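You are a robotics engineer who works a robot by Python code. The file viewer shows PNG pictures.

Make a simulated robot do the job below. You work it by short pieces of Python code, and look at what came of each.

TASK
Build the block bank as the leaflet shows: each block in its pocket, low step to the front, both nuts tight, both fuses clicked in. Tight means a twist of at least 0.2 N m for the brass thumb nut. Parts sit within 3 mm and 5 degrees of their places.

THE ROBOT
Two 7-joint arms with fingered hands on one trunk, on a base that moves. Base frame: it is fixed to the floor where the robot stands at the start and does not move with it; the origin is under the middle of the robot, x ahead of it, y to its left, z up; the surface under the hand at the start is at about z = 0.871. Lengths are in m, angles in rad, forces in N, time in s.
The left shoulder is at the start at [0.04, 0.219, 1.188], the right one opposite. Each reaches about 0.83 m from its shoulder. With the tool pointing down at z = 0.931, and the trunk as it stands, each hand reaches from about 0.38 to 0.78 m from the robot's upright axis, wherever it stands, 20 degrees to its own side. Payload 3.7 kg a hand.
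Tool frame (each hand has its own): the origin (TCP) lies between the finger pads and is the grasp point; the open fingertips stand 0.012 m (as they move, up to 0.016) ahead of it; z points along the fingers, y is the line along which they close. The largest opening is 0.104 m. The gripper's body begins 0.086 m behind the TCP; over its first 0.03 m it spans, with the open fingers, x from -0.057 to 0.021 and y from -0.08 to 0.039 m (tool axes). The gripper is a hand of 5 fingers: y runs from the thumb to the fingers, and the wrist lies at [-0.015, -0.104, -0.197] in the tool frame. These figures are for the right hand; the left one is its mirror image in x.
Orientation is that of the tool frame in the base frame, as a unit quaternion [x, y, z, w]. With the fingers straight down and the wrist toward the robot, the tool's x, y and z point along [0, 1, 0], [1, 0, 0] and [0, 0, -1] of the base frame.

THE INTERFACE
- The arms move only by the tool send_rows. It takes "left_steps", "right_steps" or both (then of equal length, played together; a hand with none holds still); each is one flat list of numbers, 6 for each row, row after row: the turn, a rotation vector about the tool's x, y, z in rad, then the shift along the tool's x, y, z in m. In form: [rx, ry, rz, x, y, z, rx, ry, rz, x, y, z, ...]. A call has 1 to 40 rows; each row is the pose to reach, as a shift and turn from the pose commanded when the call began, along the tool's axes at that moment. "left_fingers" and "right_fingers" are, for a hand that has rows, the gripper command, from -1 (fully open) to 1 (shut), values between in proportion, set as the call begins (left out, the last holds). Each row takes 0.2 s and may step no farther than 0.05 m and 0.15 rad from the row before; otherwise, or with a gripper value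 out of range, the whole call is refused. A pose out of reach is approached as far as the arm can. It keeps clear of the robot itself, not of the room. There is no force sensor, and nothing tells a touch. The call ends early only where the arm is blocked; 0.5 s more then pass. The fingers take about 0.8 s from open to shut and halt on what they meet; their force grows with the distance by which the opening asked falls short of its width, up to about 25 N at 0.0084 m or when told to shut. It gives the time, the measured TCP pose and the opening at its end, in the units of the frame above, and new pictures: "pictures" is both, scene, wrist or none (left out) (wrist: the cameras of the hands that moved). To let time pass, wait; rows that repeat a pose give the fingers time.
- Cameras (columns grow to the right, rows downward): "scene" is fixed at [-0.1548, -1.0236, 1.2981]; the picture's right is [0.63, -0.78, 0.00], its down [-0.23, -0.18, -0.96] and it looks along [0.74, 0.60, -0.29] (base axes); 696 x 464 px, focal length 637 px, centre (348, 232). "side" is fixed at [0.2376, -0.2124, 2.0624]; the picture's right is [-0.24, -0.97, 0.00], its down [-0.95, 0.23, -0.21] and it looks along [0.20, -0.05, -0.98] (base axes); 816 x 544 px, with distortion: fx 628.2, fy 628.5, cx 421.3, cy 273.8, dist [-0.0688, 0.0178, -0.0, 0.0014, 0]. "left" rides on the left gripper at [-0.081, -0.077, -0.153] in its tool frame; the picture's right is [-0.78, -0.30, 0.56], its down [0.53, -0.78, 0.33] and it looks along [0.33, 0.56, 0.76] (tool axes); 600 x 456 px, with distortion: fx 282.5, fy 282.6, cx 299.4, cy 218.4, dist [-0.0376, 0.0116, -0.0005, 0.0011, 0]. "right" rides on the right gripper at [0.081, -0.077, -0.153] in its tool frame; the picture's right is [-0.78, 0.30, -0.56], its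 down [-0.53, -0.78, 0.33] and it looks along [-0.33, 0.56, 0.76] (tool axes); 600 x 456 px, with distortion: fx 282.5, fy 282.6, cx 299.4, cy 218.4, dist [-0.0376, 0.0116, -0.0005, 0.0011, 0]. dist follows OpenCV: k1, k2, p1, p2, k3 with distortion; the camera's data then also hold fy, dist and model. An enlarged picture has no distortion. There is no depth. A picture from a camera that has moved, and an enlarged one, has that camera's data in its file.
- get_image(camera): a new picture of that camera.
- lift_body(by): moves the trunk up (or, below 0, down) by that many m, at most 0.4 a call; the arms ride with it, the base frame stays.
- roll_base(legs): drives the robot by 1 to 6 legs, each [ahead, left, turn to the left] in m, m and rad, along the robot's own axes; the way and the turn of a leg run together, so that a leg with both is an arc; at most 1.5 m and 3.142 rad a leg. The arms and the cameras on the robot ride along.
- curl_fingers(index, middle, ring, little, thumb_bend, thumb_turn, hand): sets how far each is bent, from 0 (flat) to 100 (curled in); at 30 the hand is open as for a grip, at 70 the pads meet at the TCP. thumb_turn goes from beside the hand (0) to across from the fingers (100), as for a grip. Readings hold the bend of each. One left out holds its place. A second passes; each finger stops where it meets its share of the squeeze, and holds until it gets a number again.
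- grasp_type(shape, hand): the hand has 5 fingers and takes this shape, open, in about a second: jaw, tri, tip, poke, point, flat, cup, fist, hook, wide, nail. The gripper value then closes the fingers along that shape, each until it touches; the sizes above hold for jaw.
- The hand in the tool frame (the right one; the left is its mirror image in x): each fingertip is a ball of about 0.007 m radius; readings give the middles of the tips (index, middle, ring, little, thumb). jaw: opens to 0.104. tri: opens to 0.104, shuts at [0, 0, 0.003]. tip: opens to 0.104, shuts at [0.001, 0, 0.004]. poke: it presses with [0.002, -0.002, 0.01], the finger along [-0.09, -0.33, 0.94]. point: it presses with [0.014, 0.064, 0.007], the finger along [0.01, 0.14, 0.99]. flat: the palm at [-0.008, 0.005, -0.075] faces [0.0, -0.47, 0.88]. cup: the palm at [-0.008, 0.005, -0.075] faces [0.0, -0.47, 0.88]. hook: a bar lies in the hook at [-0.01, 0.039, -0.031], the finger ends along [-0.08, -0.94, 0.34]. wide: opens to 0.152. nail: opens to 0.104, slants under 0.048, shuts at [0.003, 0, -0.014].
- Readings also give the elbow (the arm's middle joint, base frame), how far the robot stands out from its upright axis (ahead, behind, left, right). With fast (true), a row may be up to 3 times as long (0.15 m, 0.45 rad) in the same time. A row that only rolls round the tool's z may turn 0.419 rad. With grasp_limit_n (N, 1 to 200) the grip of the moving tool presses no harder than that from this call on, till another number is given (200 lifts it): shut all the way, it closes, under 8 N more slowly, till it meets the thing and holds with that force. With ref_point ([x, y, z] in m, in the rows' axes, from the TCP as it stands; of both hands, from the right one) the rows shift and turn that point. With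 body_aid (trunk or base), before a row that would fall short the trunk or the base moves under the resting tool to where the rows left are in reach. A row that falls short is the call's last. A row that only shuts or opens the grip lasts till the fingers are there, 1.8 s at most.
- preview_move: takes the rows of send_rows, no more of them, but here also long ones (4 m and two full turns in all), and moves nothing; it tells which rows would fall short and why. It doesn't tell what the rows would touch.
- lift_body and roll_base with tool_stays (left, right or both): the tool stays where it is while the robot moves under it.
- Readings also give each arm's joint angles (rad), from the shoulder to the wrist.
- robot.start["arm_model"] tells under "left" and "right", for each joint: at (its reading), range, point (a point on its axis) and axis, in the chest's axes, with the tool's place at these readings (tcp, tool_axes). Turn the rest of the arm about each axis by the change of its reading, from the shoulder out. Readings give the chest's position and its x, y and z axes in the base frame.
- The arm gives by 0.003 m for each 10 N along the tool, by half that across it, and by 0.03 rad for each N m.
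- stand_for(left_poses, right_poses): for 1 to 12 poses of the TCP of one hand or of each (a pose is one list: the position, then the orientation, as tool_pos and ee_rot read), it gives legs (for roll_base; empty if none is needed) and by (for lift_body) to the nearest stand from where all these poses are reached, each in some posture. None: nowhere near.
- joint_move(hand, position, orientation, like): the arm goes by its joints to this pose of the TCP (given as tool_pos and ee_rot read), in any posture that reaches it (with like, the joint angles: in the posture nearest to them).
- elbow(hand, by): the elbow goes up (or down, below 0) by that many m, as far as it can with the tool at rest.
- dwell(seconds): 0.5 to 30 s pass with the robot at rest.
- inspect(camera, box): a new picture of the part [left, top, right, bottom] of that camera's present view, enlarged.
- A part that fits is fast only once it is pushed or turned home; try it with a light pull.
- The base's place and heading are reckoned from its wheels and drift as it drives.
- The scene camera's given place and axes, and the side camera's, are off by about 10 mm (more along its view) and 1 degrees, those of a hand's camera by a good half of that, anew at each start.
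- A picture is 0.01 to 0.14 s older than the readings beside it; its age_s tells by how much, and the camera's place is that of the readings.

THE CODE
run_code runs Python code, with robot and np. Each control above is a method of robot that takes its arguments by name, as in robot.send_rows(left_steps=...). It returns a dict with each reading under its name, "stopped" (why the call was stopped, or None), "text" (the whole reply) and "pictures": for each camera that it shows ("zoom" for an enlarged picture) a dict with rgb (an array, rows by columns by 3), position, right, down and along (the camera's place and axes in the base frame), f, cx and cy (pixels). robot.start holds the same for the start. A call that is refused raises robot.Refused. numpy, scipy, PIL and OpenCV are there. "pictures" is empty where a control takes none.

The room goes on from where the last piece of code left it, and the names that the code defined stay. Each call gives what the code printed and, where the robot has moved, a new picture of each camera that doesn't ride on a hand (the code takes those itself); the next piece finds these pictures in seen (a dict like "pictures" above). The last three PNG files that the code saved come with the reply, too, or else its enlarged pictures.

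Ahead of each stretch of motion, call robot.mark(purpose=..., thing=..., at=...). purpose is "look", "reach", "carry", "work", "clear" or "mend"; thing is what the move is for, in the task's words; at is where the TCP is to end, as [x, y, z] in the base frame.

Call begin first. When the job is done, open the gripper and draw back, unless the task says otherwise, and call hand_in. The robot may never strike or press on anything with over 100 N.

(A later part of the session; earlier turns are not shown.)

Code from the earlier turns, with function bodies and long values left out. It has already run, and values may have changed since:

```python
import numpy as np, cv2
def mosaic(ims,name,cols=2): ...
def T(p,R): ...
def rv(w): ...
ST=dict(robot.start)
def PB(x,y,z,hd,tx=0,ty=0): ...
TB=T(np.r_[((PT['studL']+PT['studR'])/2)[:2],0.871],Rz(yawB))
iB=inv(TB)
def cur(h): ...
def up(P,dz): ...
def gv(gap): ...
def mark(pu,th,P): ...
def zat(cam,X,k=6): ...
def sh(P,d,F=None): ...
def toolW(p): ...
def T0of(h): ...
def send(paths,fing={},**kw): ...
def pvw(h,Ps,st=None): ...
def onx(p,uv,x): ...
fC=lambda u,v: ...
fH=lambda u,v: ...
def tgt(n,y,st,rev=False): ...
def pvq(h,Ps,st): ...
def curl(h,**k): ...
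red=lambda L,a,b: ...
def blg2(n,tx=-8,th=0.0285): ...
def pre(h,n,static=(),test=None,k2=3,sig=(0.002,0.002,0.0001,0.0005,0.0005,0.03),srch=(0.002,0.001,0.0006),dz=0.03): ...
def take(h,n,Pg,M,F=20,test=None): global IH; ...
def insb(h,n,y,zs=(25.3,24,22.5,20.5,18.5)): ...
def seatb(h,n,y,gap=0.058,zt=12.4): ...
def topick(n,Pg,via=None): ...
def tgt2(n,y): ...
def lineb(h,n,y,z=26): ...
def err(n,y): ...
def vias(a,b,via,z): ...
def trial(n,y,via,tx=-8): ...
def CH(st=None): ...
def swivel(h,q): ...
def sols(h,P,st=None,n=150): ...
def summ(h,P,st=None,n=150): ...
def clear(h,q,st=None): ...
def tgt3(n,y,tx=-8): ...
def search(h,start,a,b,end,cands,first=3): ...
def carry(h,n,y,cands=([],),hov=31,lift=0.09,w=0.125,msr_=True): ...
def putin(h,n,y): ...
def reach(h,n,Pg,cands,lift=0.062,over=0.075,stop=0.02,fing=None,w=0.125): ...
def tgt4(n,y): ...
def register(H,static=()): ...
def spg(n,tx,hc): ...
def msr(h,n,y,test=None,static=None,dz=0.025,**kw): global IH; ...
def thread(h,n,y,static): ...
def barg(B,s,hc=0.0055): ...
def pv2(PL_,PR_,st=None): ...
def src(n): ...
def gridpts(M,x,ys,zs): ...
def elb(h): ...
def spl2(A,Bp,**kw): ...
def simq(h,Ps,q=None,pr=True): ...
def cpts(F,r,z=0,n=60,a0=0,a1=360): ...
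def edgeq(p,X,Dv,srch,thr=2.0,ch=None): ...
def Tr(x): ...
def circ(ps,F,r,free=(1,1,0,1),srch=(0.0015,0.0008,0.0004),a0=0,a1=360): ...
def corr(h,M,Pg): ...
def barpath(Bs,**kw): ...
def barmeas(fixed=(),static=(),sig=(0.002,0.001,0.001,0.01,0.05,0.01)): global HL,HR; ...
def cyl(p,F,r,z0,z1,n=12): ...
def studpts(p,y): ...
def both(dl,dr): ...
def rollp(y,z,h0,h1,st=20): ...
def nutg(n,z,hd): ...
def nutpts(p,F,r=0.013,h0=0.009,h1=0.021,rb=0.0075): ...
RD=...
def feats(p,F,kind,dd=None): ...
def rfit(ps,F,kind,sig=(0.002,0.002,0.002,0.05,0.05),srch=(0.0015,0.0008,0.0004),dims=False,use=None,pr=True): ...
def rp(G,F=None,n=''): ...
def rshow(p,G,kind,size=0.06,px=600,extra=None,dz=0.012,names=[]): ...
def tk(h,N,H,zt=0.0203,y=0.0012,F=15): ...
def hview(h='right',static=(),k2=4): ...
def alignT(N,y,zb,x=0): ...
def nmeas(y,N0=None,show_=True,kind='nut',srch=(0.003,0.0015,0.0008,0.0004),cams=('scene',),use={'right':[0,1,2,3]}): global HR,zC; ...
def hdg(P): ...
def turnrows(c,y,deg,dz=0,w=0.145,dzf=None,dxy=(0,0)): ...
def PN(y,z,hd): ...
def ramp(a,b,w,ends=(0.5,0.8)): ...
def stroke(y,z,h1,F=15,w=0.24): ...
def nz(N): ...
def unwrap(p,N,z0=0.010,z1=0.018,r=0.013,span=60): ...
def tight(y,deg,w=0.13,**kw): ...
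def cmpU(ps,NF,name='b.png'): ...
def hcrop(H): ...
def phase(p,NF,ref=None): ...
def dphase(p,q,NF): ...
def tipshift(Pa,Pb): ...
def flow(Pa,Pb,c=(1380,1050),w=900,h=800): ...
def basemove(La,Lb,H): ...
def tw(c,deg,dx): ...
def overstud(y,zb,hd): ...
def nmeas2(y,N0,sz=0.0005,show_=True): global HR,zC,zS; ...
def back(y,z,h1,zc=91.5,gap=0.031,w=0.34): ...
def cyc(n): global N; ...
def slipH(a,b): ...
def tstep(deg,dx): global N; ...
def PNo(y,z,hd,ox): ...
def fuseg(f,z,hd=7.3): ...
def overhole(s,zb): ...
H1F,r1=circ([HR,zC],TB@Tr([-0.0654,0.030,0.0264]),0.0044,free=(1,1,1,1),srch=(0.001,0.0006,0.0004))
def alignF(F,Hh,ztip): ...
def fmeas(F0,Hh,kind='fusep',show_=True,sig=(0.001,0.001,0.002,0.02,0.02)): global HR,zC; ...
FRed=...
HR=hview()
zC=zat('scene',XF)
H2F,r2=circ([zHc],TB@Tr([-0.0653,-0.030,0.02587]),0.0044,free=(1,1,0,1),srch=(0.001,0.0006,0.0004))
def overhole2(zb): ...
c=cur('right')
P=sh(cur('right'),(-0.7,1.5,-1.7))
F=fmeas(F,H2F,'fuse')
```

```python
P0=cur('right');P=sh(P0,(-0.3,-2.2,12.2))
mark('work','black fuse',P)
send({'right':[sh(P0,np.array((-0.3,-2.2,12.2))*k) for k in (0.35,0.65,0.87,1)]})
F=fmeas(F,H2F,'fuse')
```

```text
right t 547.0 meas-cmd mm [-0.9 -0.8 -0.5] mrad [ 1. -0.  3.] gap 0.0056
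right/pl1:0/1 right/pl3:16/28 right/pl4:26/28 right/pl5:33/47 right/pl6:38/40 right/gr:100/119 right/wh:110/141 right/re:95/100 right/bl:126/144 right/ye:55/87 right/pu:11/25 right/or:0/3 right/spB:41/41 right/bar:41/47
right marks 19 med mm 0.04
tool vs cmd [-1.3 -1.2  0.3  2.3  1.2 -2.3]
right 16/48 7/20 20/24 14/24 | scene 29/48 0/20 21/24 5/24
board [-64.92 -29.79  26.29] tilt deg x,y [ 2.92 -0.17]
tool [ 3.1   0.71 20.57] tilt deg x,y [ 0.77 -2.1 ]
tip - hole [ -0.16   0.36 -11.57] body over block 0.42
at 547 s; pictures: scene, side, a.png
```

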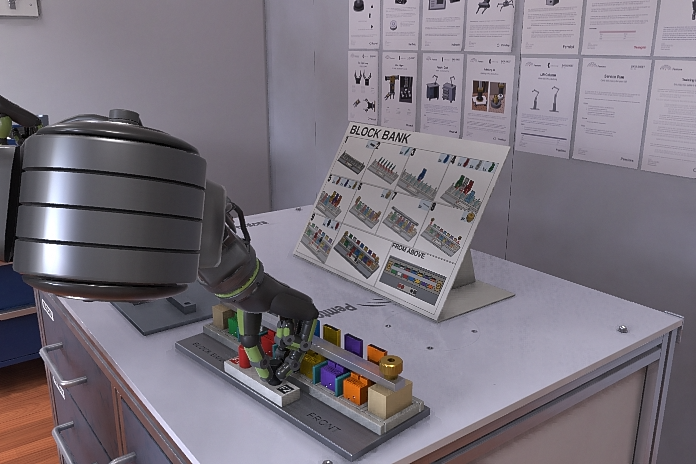

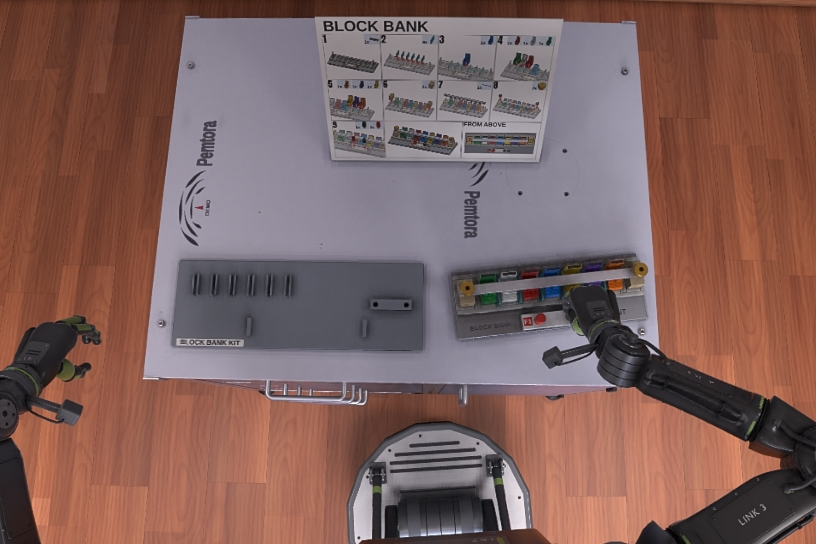

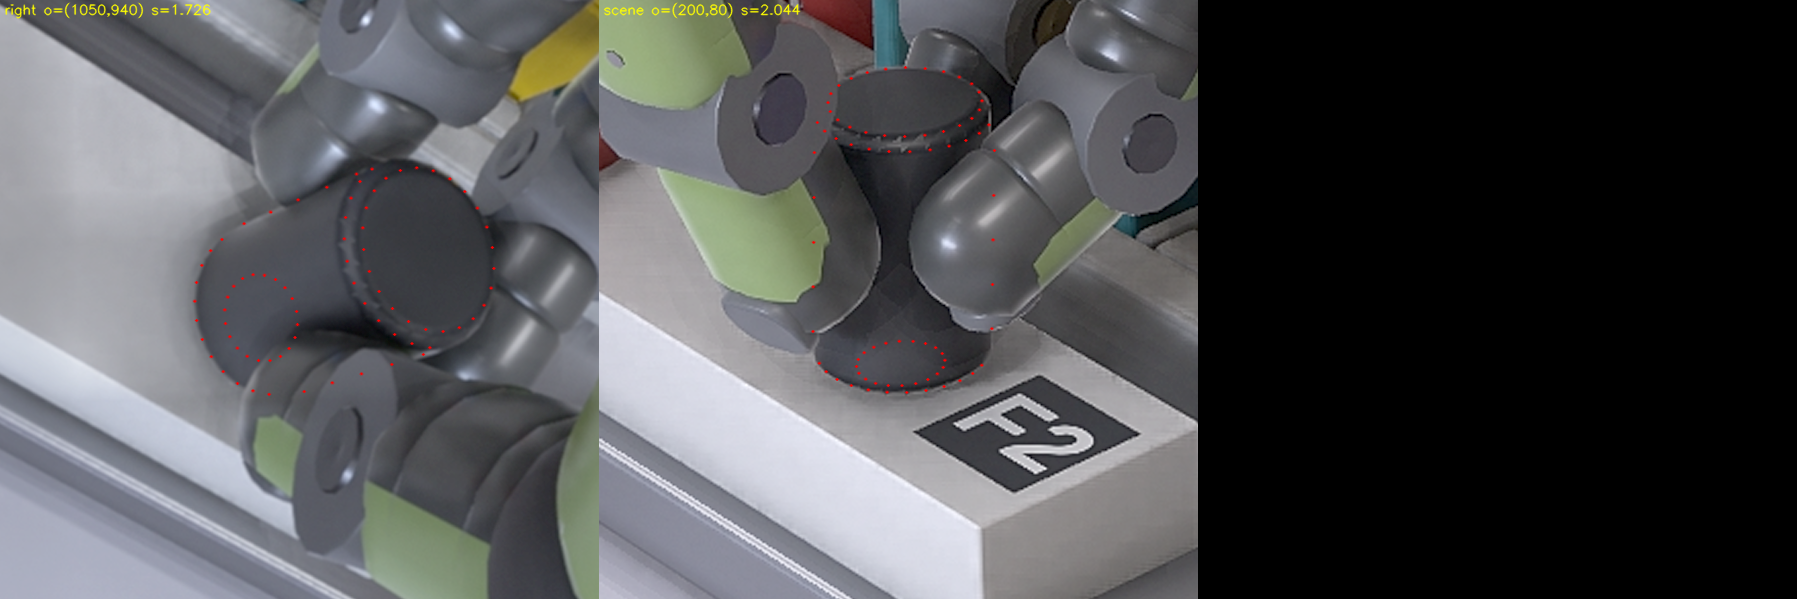

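```python
P=sh(cur('right'),(-0.8,0.0,1.5))
mark('work','black fuse',P)
send({'right':[P]})
F=fmeas(F,H2F,'fuse')
```

```text
right t 547.7 meas-cmd mm [-0.4 -2.8 -2.1] mrad [3. 1. 1.] gap 0.0053
right/pl3:12/16 right/pl4:22/24 right/pl5:11/25 right/pl6:42/45 right/gr:99/116 right/wh:112/141 right/re:94/98 right/bl:124/144 right/ye:43/79 right/pu:15/26 right/or:4/8 right/spB:39/40 right/bar:46/56
right marks 19 med mm 0.05
tool vs cmd [-2.7 -0.3  1.2  3.1  1.2 -1.2]
right 13/48 8/20 20/24 9/24 | scene 25/48 3/20 20/24 5/24
board [-64.9  -29.66  26.51] tilt deg x,y [3.29 0.52]
tool [ 4.74  0.64 20.92] tilt deg x,y [ 0.09 -2.43]
tip - hole [ -0.21   0.35 -11.34] body over block 0.64
at 548 s; pictures: scene, side, a.png
```

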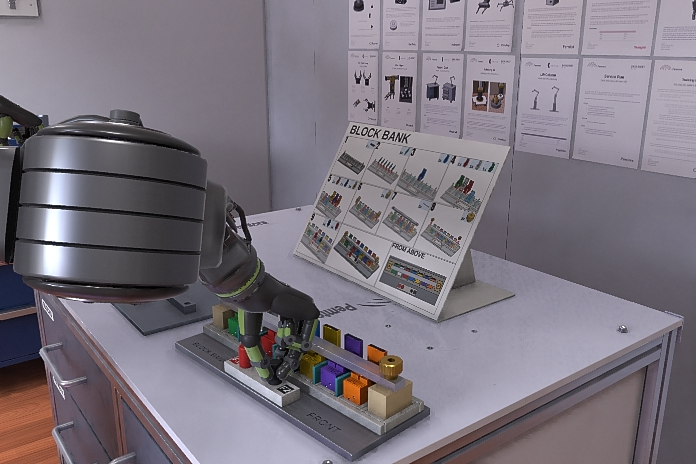

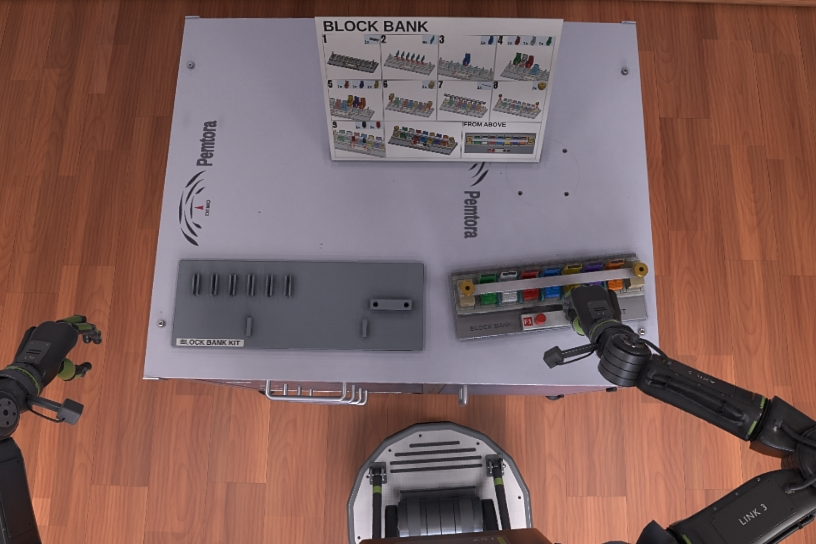

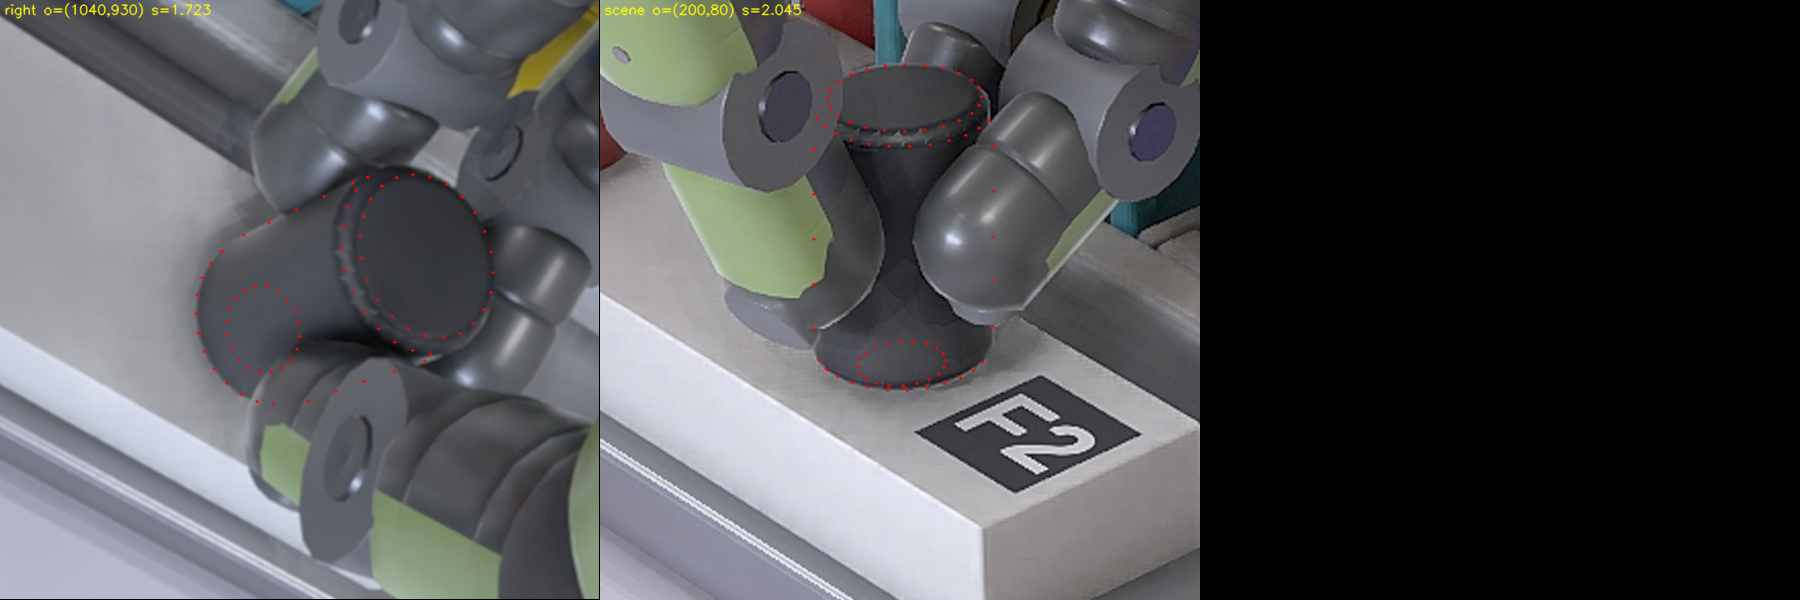

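```python
rp(FRed,TB,'red');print(np.round((iB@H2F)[:3,3]*1000,2),np.round((iB@H1F)[:3,3]*1000,2))
P=sh(cur('right'),(0,-0.8,0.6))
mark('work','black fuse',P)
send({'right':[P]},{'right':1},grasp_limit_n=8)
F=fmeas(F,H2F,'fuse')
```

```text
red [-65.09  29.97  26.44] tilt deg x,y [0.67 0.41]
[-65.37 -30.11  25.87] [-65.32  29.99  25.87]
right t 548.4 meas-cmd mm [-0.5 -1.5 -0.8] mrad [-0.  1.  3.] gap 0.0037
right/pl3:18/28 right/pl4:23/25 right/pl5:11/25 right/pl6:40/43 right/gr:103/121 right/wh:110/141 right/re:105/107 right/bl:127/144 right/ye:48/78 right/pu:15/27 right/or:0/4 right/spB:37/41 right/bar:42/51
right marks 19 med mm 0.03
tool vs cmd [-2.  -0.7  0.3  1.7  1.1 -1.9]
right 8/48 8/20 21/24 14/24 | scene 22/48 3/20 23/24 7/24
board [-64.98 -29.74  27.49] tilt deg x,y [2.74 0.86]
tool [ 4.67  0.92 21.4 ] tilt deg x,y [-0.24 -1.96]
tip - hole [ -0.18   0.19 -10.37] body over block 1.62
at 548 s; pictures: scene, side, a.png
```

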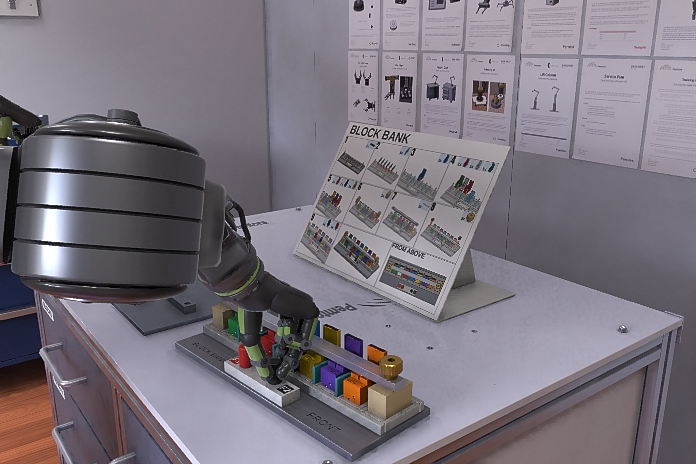

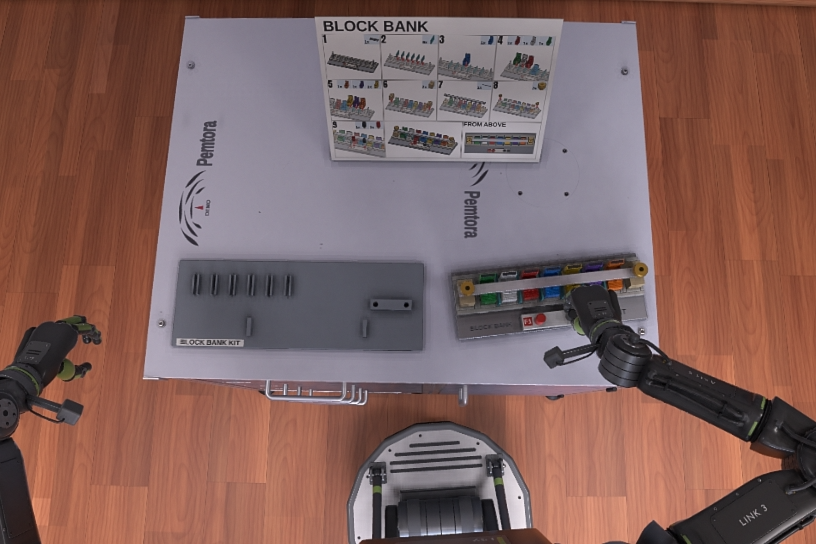

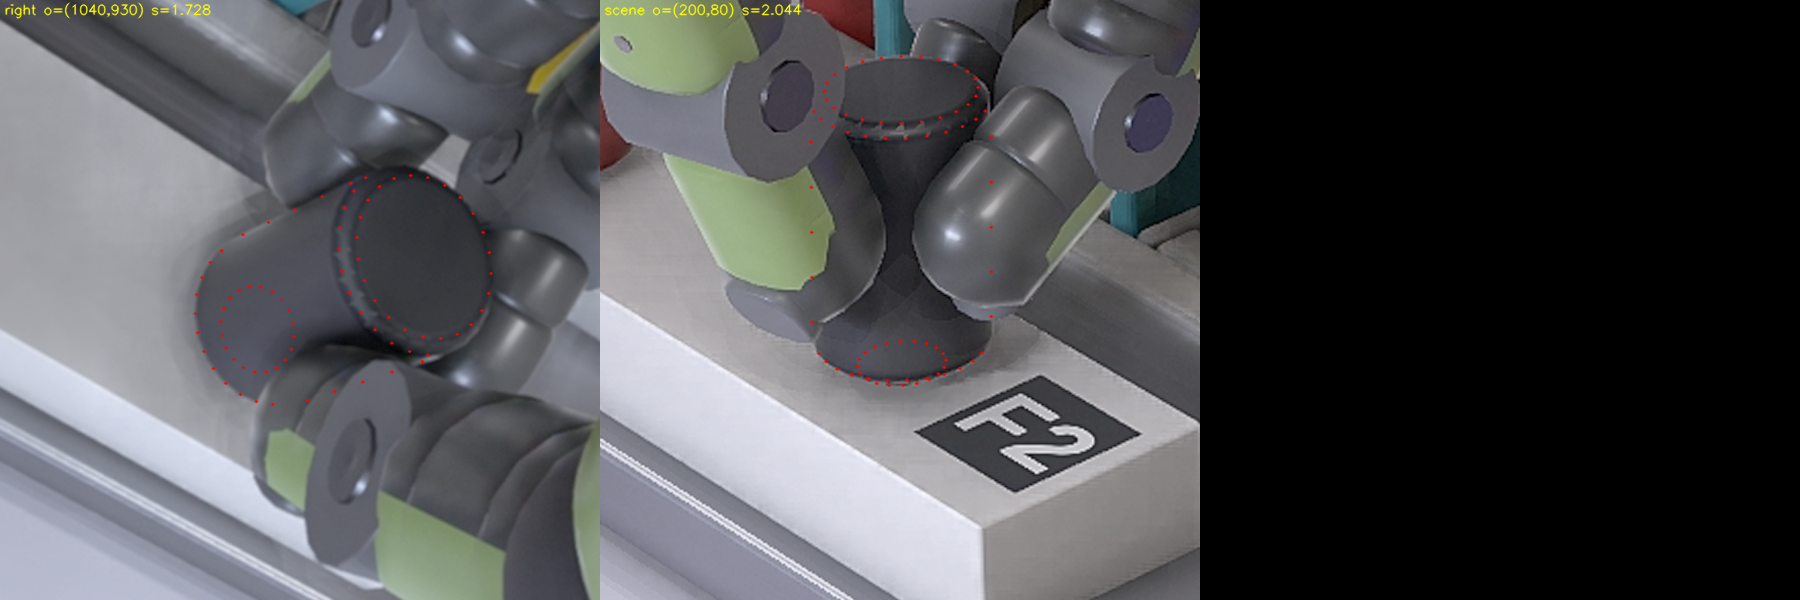

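```python
from PIL import Image
r=robot.inspect(camera='side',box=[325,112,405,165]);a=r['pictures']['zoom']['rgb'];Image.fromarray(a).save('a.png')
r2=robot.inspect(camera='scene',box=[292,205,372,275]);b=r2['pictures']['zoom']['rgb'];Image.fromarray(b).save('b.png')
print(r['text'])
print({k:v for k,v in ST.items() if k not in('text','pictures')})
print(RD['fuse'],RD['fusep'])
```

```text
10.06 times; it has an f, cx and cy of its own
{'stopped': None, 't': 548.4, 'left_tool_pos': [0.436, 0.2945, 1.0607], 'left_ee_rot': [0.819, 0.574, 0.002, 0.001], 'left_finger_gap': 0.0282, 'left_shape': 'tri', 'left_bend': [59.0, 59.0, 95.0, 96.0, 60.0, 100.0], 'left_fingertips': [[-0.0078, 0.0208, 0.0045], [0.0095, 0.0212, 0.0045], [0.0244, -0.0069, -0.0548], [0.0357, -0.0079, -0.0608], [0.0006, -0.0223, 0.0038]], 'left_joint angles': [1.154, 1.684, -0.988, 1.525, 1.817, -1.122, -0.346], 'left_elbow': [0.0513, 0.3333, 1.2072], 'right_tool_pos': [0.3196, -0.5246, 0.9194], 'right_ee_rot': [0.752, 0.659, -0.009, -0.001], 'right_finger_gap': 0.0037, 'right_shape': 'tri', 'right_bend': [63.0, 71.0, 100.0, 100.0, 66.0, 100.0], 'right_fingertips': [[0.0103, 0.0134, 0.0051], [-0.0088, 0.0028, 0.0036], [-0.0252, -0.0034, -0.066], [-0.0371, -0.0059, -0.0713], [0.0012, -0.0117, 0.0031]], 'right_joint angles': [1.759, 1.183, -2.059, 2.194, 0.813, -0.988, 1.241], 'right_elbow': [0.0141, -0.7174, 1.2055], 'trunk travel left (down, up)': [-0.428, 0.044], 'robot x, y, heading': [-0.0634, -0.1885, -0.175], 'stands out': [0.489, 0.325, 0.644, 0.578], 'chest position': [-0.0678, -0.1881, 1.1893], 'chest axes': [[0.9841, -0.1775, -0.0013], [0.1775, 0.9841, -0.0005], [0.0014, 0.0003, 1.0]], 'arm_model': {'left': {'at': [1.00164, 0.21206, -0.78051, 1.60553, 0.39985, -1.71077, 0.77807], 'range': [[-1.15192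, 2.96706], [-0.40143, 2.56563], [-2.56563, 2.56563], [0.03491, 2.51327], [-2.86234, 2.86234], [-2.00713, 2.00713], [-3.00197, 3.00197]], 'point': [[0.038, 0.1526, 0.0004], [0.038, 0.2212, 0.0003], [0.1165, 0.2411, -0.0498], [0.3096, 0.2739, -0.1561], [0.3713, 0.2126, -0.1158], [0.4664, 0.0745, -0.0085], [0.4996, 0.0744, -0.0524]], 'axis': [[0.0, -1.0, 0.0017], [0.5375, 0.0014, 0.8433], [-0.8244, -0.2096, 0.5258], [-0.2521, -0.6958, -0.6725], [-0.4779, 0.6938, -0.5387], [-0.5597, -0.7132, -0.422], [-0.6036, 0.002, 0.7973]], 'slides': [False, False, False, False, False, False, False], 'tcp': [0.5713, 0.059, -0.2055], 'tool_axes': [[0.0001, 1.0, -0.0024], [1.0, -0.0001, 0.0023], [0.0023, -0.0024, -1.0]]}, 'right': {'at': [0.80739, 1.5872, -0.02234, 2.19859, 1.66539, -1.67342, 0.63181], 'range': [[-1.15192, 2.96706], [-0.40143, 2.56563], [-2.56563, 2.56563], [0.03491, 2.51327], [-2.86234, 2.86234], [-2.00713, 2.00713], [-3.00197, 3.00197]], 'point': [[0.038, -0.1486, 0.0009], [0.038, -0.2171, 0.001], [0.0369, -0.3123, 0.0023], [0.0484, -0.5343, 0.0193], [0.1107, -0.4953, 0.0808], [0.2258, -0.3783, 0.1934], [0.2591, -0.3784, 0.1495]], 'axis': [[0.0, -1.0, 0.0017], [-0.6902, -0.0012, -0.7236], [-0.0119, -0.9998, 0.0131], [-0.7079, 0.0177, 0.7061], [0.5785, 0.588, 0.5653], [0.4702, -0.8067, 0.3579], [0.6038, -0.0018, -0.7971]], 'slides': [False, False, False, False, False, False, False], 'tcp': [0.3308, -0.3637, -0.0036], 'tool_axes': [[0.0007, 1.0, -0.0016], [1.0, -0.0007, 0.0025], [0.0025, -0.0017, -1.0]]}}, "left joints allow a turn about the tool's z of": [1.222, -1.745], 'cut short': 'leg 1', "right joints allow a turn about the tool's z of": [1.92, -3.84], 'right hand out of reach, approached as far as the arm can': 'row 1'}
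{'F': [('t', 0.0076, 0.0279), ('s', 0.0089, 0.003, 0.025), ('b', 0.0085, 0.0006), ('b', 0.0089, 0.0269)]} {'F': [('t', 0.0076, 0.0279), ('s', 0.0089, 0.003, 0.025), ('b', 0.0085, 0.0006), ('b', 0.0089, 0.0269), ('s', np.float64(0.0038883483900209177), -0.0095, -0.004), ('b', np.float64(0.003323519820654928), np.float64(-0.01169397069109786))]}
at 548 s; pictures: a.png, b.png
```

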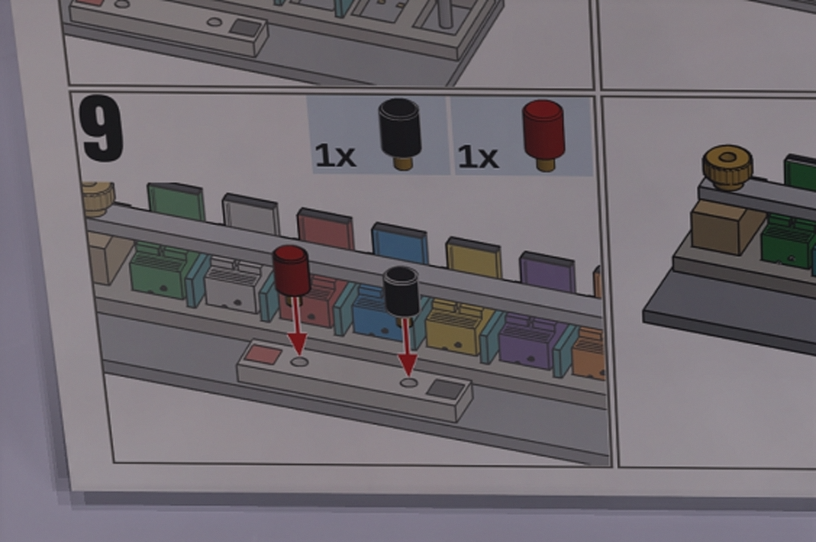

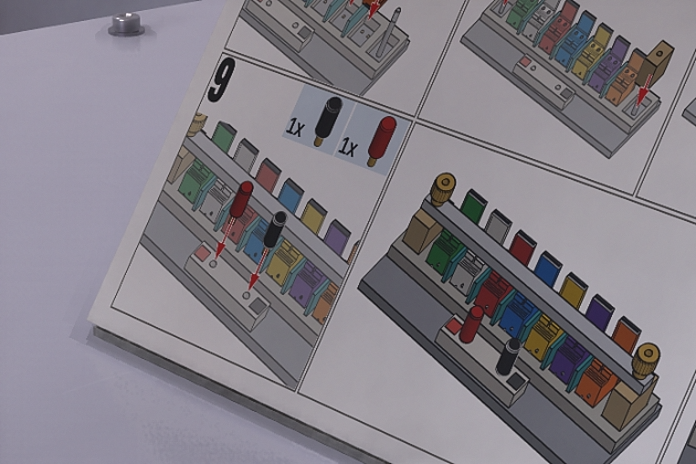

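```python
P0=cur('right');P=sh(P0,(0,-0.5,4.5))
mark('mend','black fuse',sh(P0,(0,-0.5,15)))
send({'right':[P0,sh(P0,(0,-0.3,2)),P]},{'right':1},grasp_limit_n=2)
F=fmeas(up(F,0.003),H2F,'fuse',sig=(0.001,0.001,0.003,0.02,0.02))
print(ST['right_fingertips'])
```

```text
right t 549.5 meas-cmd mm [ 0.4 -3.4 -1.4] mrad [3. 1. 1.] gap 0.0041
right/pl3:25/33 right/pl4:23/25 right/pl5:10/24 right/pl6:41/44 right/gr:108/129 right/wh:112/141 right/re:104/105 right/bl:126/144 right/ye:52/80 right/pu:26/34 right/or:2/4 right/spA:4/12 right/spB:46/50 right/bar:45/52
right marks 22 med mm 0.06
tool vs cmd [-2.5  0.2  0.3  2.2  2.  -1.1]
right 5/48 4/20 24/24 7/24 | scene 12/48 4/20 14/24 8/24
board [-65.87 -29.43  27.88] tilt deg x,y [3.64 0.76]
tool [ 6.07 -0.81 25.52] tilt deg x,y [-0.2  -2.83]
tip - hole [-1.25  0.53 -9.97] body over block 2.01
[[0.0103, 0.0134, 0.0051], [-0.0081, 0.0039, 0.0045], [-0.0249, -0.0062, -0.0617], [-0.0367, -0.0066, -0.0674], [-0.0019, -0.0136, 0.0031]]
at 549 s; pictures: scene, side, a.png
```

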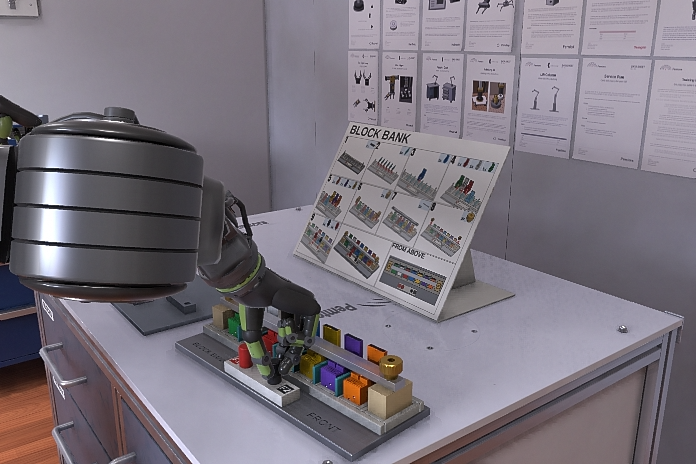

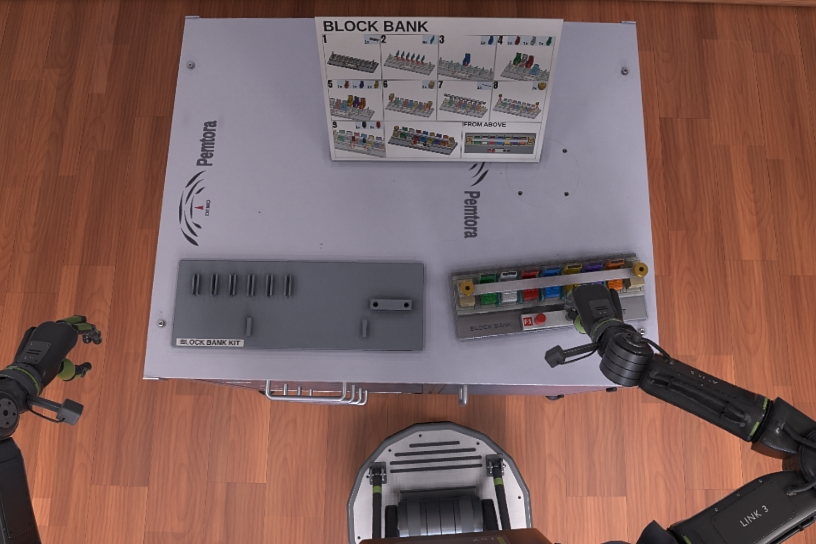

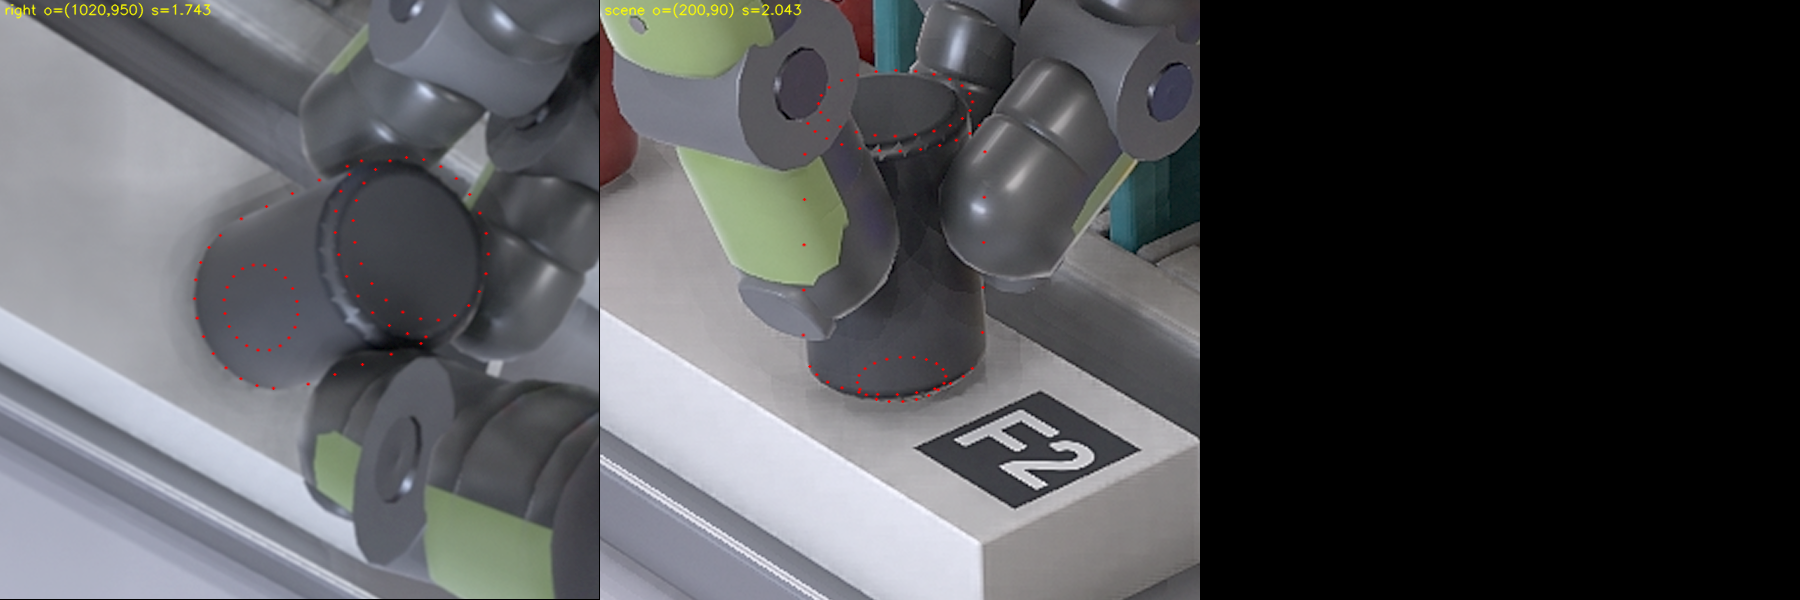

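```python
for z0 in (26.3,27.5):
    F0=TB@T([-0.0653,-0.0301,z0/1000])
    G=rfit([HR,zC],F0,'fuse',sig=(0.001,0.001,0.002,0.03,0.03),srch=(0.002,0.001,0.0005),use={'right':[0,1,2,3]});rp(G,TB,'board');rp(G,toolW(HR),'tool')
mosaic([rshow(p,G,'fuse',0.05,dz=0.012) for p in(HR,zC)],'a.png',2)
import inspect as _i
src('rshow');src('mosaic');src('zat');src('feats');src('look')
```

```text
Traceback (most recent call last):
  File "code187", line 2, in <module>
    F0=TB@T([-0.0653,-0.0301,z0/1000])
          ~^^^^^^^^^^^^^^^^^^^^^^^^^^^
TypeError: T() missing 1 required positional argument: 'R'
at 549 s; pictures: none, as the robot has not moved
```

```python
for z0 in (26.3,27.5):
    F0=TB@T([-0.0653,-0.0301,z0/1000],np.eye(3))
    G=rfit([HR,zC],F0,'fuse',sig=(0.001,0.001,0.002,0.03,0.03),srch=(0.002,0.001,0.0005),use={'right':[0,1,2,3]});rp(G,TB,'board');rp(G,toolW(HR),'tool')
mosaic([rshow(p,G,'fuse',0.05,dz=0.012) for p in(HR,zC)],'a.png',2)
for n in('rshow','mosaic','zat','feats','look'): src(n)
```

```text
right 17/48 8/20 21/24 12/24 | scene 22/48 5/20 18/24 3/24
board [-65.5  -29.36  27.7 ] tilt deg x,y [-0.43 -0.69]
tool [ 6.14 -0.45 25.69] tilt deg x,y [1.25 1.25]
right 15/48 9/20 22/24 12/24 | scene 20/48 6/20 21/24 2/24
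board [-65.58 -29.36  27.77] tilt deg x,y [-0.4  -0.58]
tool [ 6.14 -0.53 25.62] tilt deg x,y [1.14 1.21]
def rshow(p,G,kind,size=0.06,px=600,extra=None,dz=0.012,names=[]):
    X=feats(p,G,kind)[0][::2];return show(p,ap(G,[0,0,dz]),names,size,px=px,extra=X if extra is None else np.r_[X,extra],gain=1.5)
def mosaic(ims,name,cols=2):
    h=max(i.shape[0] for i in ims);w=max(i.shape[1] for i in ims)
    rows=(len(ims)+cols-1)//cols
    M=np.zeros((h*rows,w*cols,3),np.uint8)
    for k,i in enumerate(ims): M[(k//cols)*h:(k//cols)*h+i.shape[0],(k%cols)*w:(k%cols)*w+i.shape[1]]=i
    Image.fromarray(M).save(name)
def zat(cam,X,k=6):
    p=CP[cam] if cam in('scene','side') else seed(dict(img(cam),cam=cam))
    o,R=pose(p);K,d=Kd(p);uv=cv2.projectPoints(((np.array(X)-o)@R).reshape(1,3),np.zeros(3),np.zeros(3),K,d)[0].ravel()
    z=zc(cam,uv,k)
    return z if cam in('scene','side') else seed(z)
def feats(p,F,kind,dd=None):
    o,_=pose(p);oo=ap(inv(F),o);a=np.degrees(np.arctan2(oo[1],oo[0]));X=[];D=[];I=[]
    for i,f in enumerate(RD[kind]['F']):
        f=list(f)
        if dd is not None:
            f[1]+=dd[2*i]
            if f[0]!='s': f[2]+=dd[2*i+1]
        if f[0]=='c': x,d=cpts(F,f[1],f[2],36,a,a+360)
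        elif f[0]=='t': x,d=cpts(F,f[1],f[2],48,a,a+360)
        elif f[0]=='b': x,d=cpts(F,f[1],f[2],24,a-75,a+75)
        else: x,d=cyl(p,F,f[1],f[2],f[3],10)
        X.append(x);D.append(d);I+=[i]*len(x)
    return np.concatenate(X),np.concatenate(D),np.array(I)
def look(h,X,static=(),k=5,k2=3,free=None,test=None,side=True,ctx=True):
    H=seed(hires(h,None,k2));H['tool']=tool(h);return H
at 549 s; pictures: a.png
```

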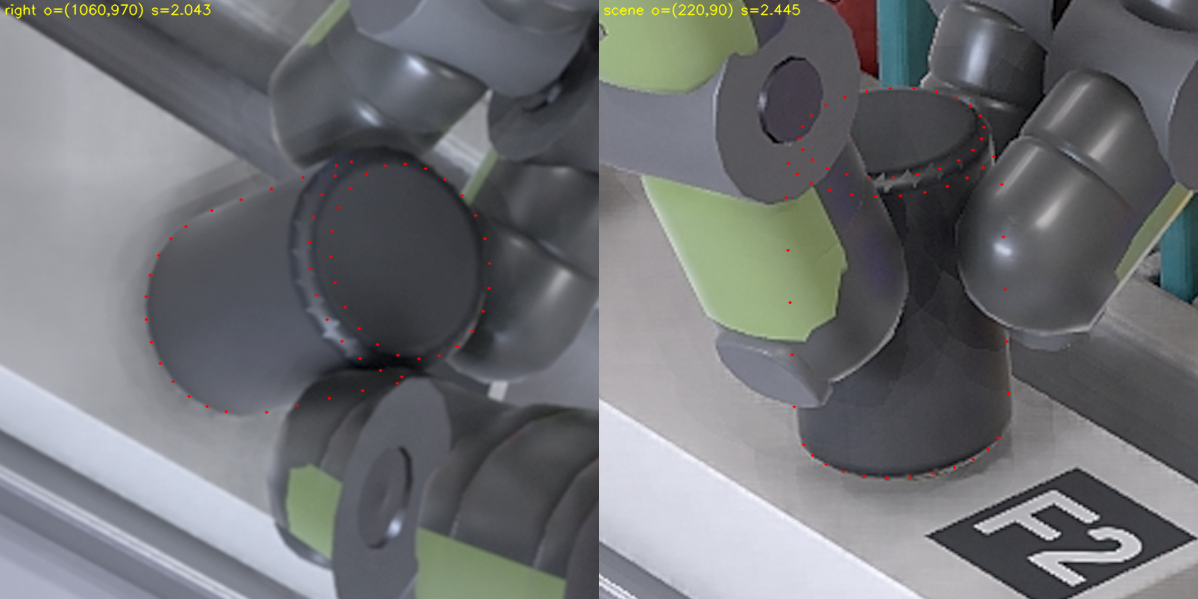

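```python
F0=TB@T([-0.0653,-0.0298,0.0275],rv([np.radians(-3),0,0]))
G=rfit([HR,zC],F0,'fuse',sig=(0.001,0.001,0.002,0.03,0.03),srch=(0.001,0.0005),use={'right':[0,1,2,3]});rp(G,TB,'board');rp(G,toolW(HR),'tool')
P0=cur('right');print(np.round((iB@P0)[:3,3]*1000,1),np.round((iB@toolW(HR))[:3,3]*1000,1));print(np.round((iB@P0)[:3,:3],3))
P=PB(-65.37,-30.11+0.8+1.5,46.5,0) if abs(PB(1,0,0,0)[0,3]-PB(0,0,0,0)[0,3])<0.01 else PB(-0.06537,-0.03011+0.0023,0.0465,0)
print(np.round((iB@P)[:3,3]*1000,1));print(np.round((iB@P)[:3,:3],3))
```

```text
right 22/48 5/20 22/24 13/24 | scene 24/48 5/20 24/24 8/24
board [-65.43 -29.71  27.63] tilt deg x,y [-1.12  3.19]
tool [ 5.79 -0.37 25.76] tilt deg x,y [-2.63  1.93]
[-64.9 -32.7  53.7] [-64.7 -35.3  53.4]
[[-0.     1.    -0.012]
 [ 1.    -0.    -0.012]
 [-0.012 -0.012 -1.   ]]
[-65.4 -27.8  46.5]
[[-0.  1.  0.]
 [ 1. -0.  0.]
 [ 0.  0. -1.]]
at 549 s; pictures: none, as the robot has not moved
```

```python
print(np.round((iB@toolW(HR))[:3,:3],3))
P1=P0.copy();P1[:3,3]=P[:3,3]
mark('mend','black fuse',P1)
send({'right':[P0,sh(P0,(-0.1,1.2,-0.5)),sh(P0,(-0.3,3.5,-3.5)),P1]},{'right':gv(0.030)})
F=fmeas(H2F@T([0,0,0.0008],np.eye(3)),H2F,'fuse')
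print(ST['right_fingertips'])
```

```text
[[-0.001  1.    -0.014]
 [ 1.     0.001 -0.01 ]
 [-0.01  -0.014 -1.   ]]
right t 551.6 meas-cmd mm [-0.7 -1.2  1.3] mrad [3. 1. 1.] gap 0.0302
Traceback (most recent call last):
  File "code169", line 5, in fmeas
    HR=hview(static=SB);X=F0[:3,3]+[0,0,0.005];zC=zat('scene',X)
  File "code120", line 5, in hview
    H=look(h,None,k2=k2);fit([H],vfree=[H],static=static,srch=(0.003,0.0015,0.0007),show=True,test=TEST);print('tool vs cmd',np.round(lg(inv(cur(h))@toolW(H))*1000,1));return H
  File "code27", line 10, in look
    H=seed(hires(h,None,k2));H['tool']=tool(h);return H
           ~~~~~^^^^^^^^^^^
  File "code8", line 18, in hires
    f=F0[cam]*k
      ~~^^^^^
IndexError: only integers, slices (`:`), ellipsis (`...`), numpy.newaxis (`None`) and integer or boolean arrays are valid indices
at 552 s; pictures: scene, side, 4807_zoom.png, 4808_zoom.png, 4809_zoom.png
```

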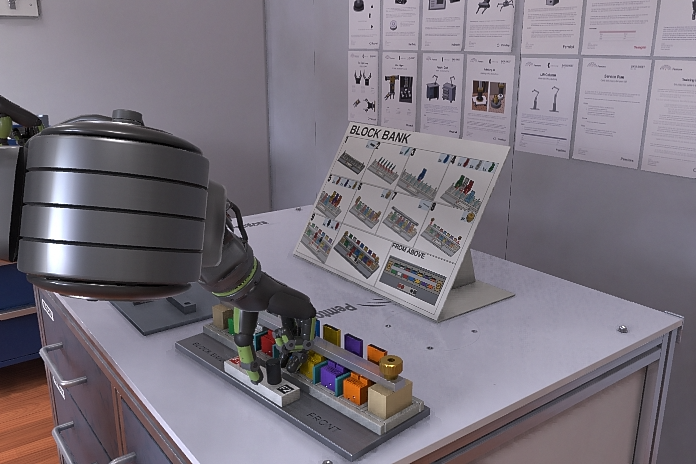

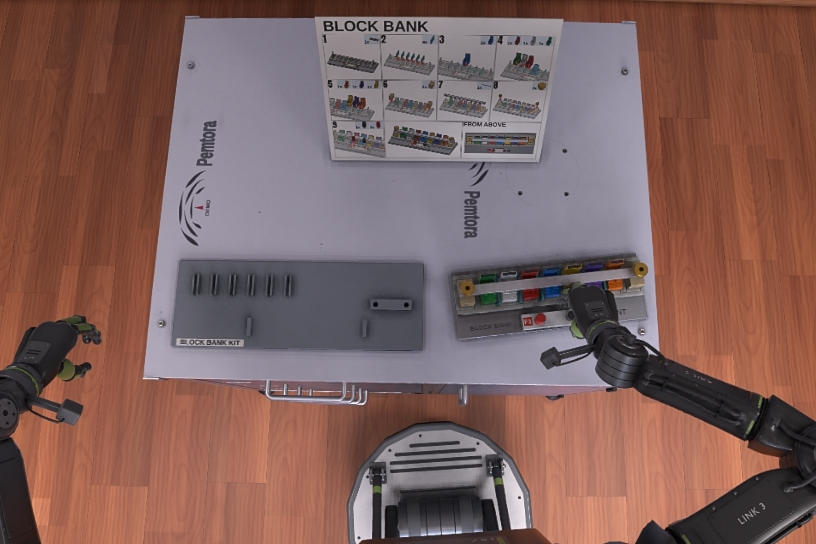

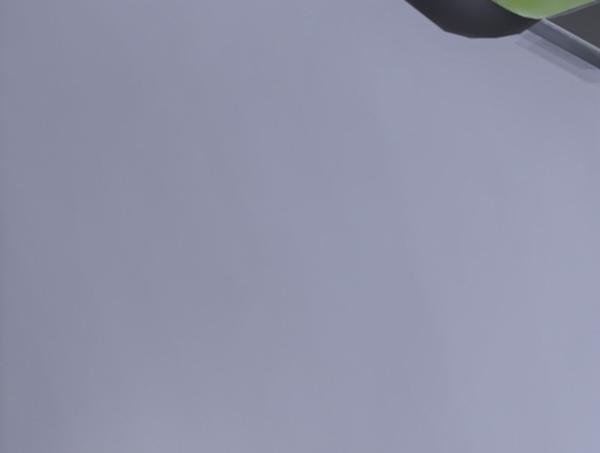

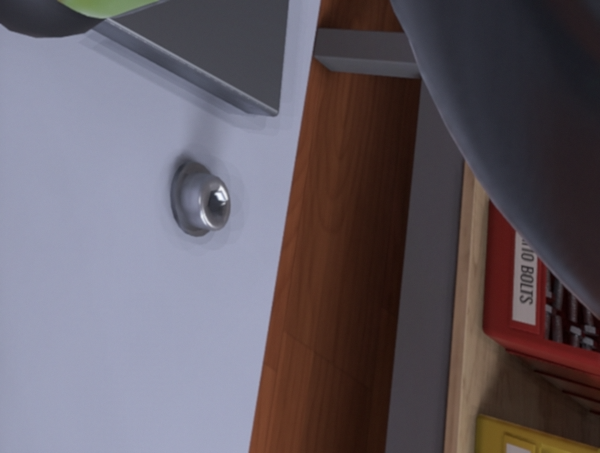

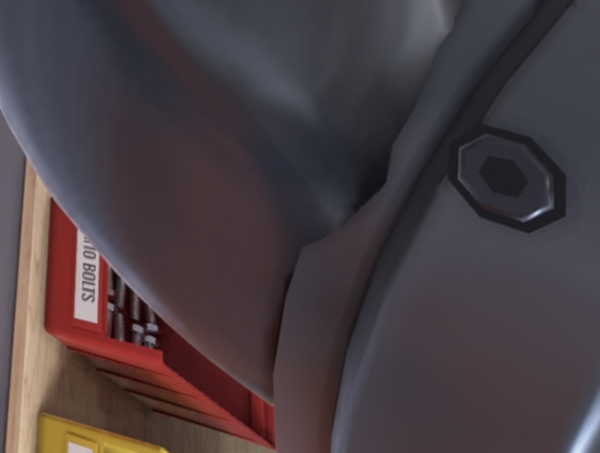

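```python
src('hires')
import types
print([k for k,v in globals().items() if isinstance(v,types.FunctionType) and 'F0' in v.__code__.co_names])
print({c:robot.start['pictures'][c]['f'] for c in robot.start['pictures']})
```

```text
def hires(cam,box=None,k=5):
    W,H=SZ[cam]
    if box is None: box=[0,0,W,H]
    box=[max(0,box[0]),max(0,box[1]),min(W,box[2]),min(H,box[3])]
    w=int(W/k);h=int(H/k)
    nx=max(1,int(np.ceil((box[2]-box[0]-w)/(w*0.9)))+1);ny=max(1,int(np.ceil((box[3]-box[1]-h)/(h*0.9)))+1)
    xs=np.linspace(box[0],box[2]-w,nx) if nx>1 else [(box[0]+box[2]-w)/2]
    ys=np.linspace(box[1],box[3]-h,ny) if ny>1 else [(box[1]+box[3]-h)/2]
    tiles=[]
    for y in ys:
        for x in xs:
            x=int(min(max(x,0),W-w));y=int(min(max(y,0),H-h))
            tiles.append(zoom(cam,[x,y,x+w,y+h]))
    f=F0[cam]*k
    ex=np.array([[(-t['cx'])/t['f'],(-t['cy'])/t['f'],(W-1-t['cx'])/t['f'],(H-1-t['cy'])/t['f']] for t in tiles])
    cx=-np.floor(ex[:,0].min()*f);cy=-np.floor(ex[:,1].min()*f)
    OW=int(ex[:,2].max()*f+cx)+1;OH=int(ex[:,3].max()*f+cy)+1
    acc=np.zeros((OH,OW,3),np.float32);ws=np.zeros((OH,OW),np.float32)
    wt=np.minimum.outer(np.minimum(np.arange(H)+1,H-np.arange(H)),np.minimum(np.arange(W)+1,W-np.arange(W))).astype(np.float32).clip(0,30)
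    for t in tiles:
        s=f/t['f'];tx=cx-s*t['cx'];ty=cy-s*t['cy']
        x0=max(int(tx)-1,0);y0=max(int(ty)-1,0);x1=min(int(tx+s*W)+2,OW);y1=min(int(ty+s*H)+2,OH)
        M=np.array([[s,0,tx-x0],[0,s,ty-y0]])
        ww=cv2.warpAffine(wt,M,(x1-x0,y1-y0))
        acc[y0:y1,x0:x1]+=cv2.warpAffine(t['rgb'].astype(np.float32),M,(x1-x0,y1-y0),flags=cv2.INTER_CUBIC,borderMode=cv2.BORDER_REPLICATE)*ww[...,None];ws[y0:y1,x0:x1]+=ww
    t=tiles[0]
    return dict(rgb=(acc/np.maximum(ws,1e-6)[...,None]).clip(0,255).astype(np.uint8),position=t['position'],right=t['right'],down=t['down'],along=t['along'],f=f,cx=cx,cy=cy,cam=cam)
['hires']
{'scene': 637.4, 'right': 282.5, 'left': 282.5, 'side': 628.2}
at 552 s; pictures: none, as the robot has not moved
```

```python
F0={'scene': 637.4, 'right': 282.5, 'left': 282.5, 'side': 628.2}
F=fmeas(TB@T([-0.0653,-0.0301,0.0266],np.eye(3)),H2F,'fuse')
print(ST['right_fingertips'])
zR=zat('scene',FRed[:3,3]+[0,0,0.01])
G=rfit([HR,zR],FRed,'fuse',sig=(0.001,0.001,0.002,0.03,0.03),srch=(0.001,0.0005));rp(G,TB,'red')
mosaic([rshow(p,G,'fuse',0.05,dz=0.012) for p in(HR,zR)],'b.png',2)
```

```text
right/pl2:33/40 right/pl3:2/7 right/pl4:25/27 right/pl5:18/46 right/pl6:36/41 right/gr:106/124 right/wh:108/140 right/re:87/90 right/bl:124/143 right/ye:37/65 right/pu:31/35 right/or:1/4 right/spA:3/3 right/spB:43/47 right/bar:45/51
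right marks 21 med mm 0.05
tool vs cmd [-1.6 -0.9 -0.9  2.9  1.8 -1.2]
right 24/48 15/20 22/24 11/24 | scene 22/48 14/20 24/24 16/24
board [-65.54 -29.57  27.69] tilt deg x,y [-0.96  1.69]
tool [ 0.04  1.04 19.7 ] tilt deg x,y [-1.12  1.81]
tip - hole [  0.04   0.19 -10.17] body over block 1.82
[[0.0095, 0.0217, 0.0042], [-0.0081, 0.0228, 0.0038], [-0.0251, -0.0072, -0.055], [-0.0355, -0.0077, -0.0616], [0.0, -0.0236, 0.0032]]
right 18/48 19/20 21/24 12/24 | scene 2/48 7/20 5/24 1/24
red [-65.39  29.93  26.49] tilt deg x,y [1.24 0.18]
at 552 s; pictures: a.png, b.png
```

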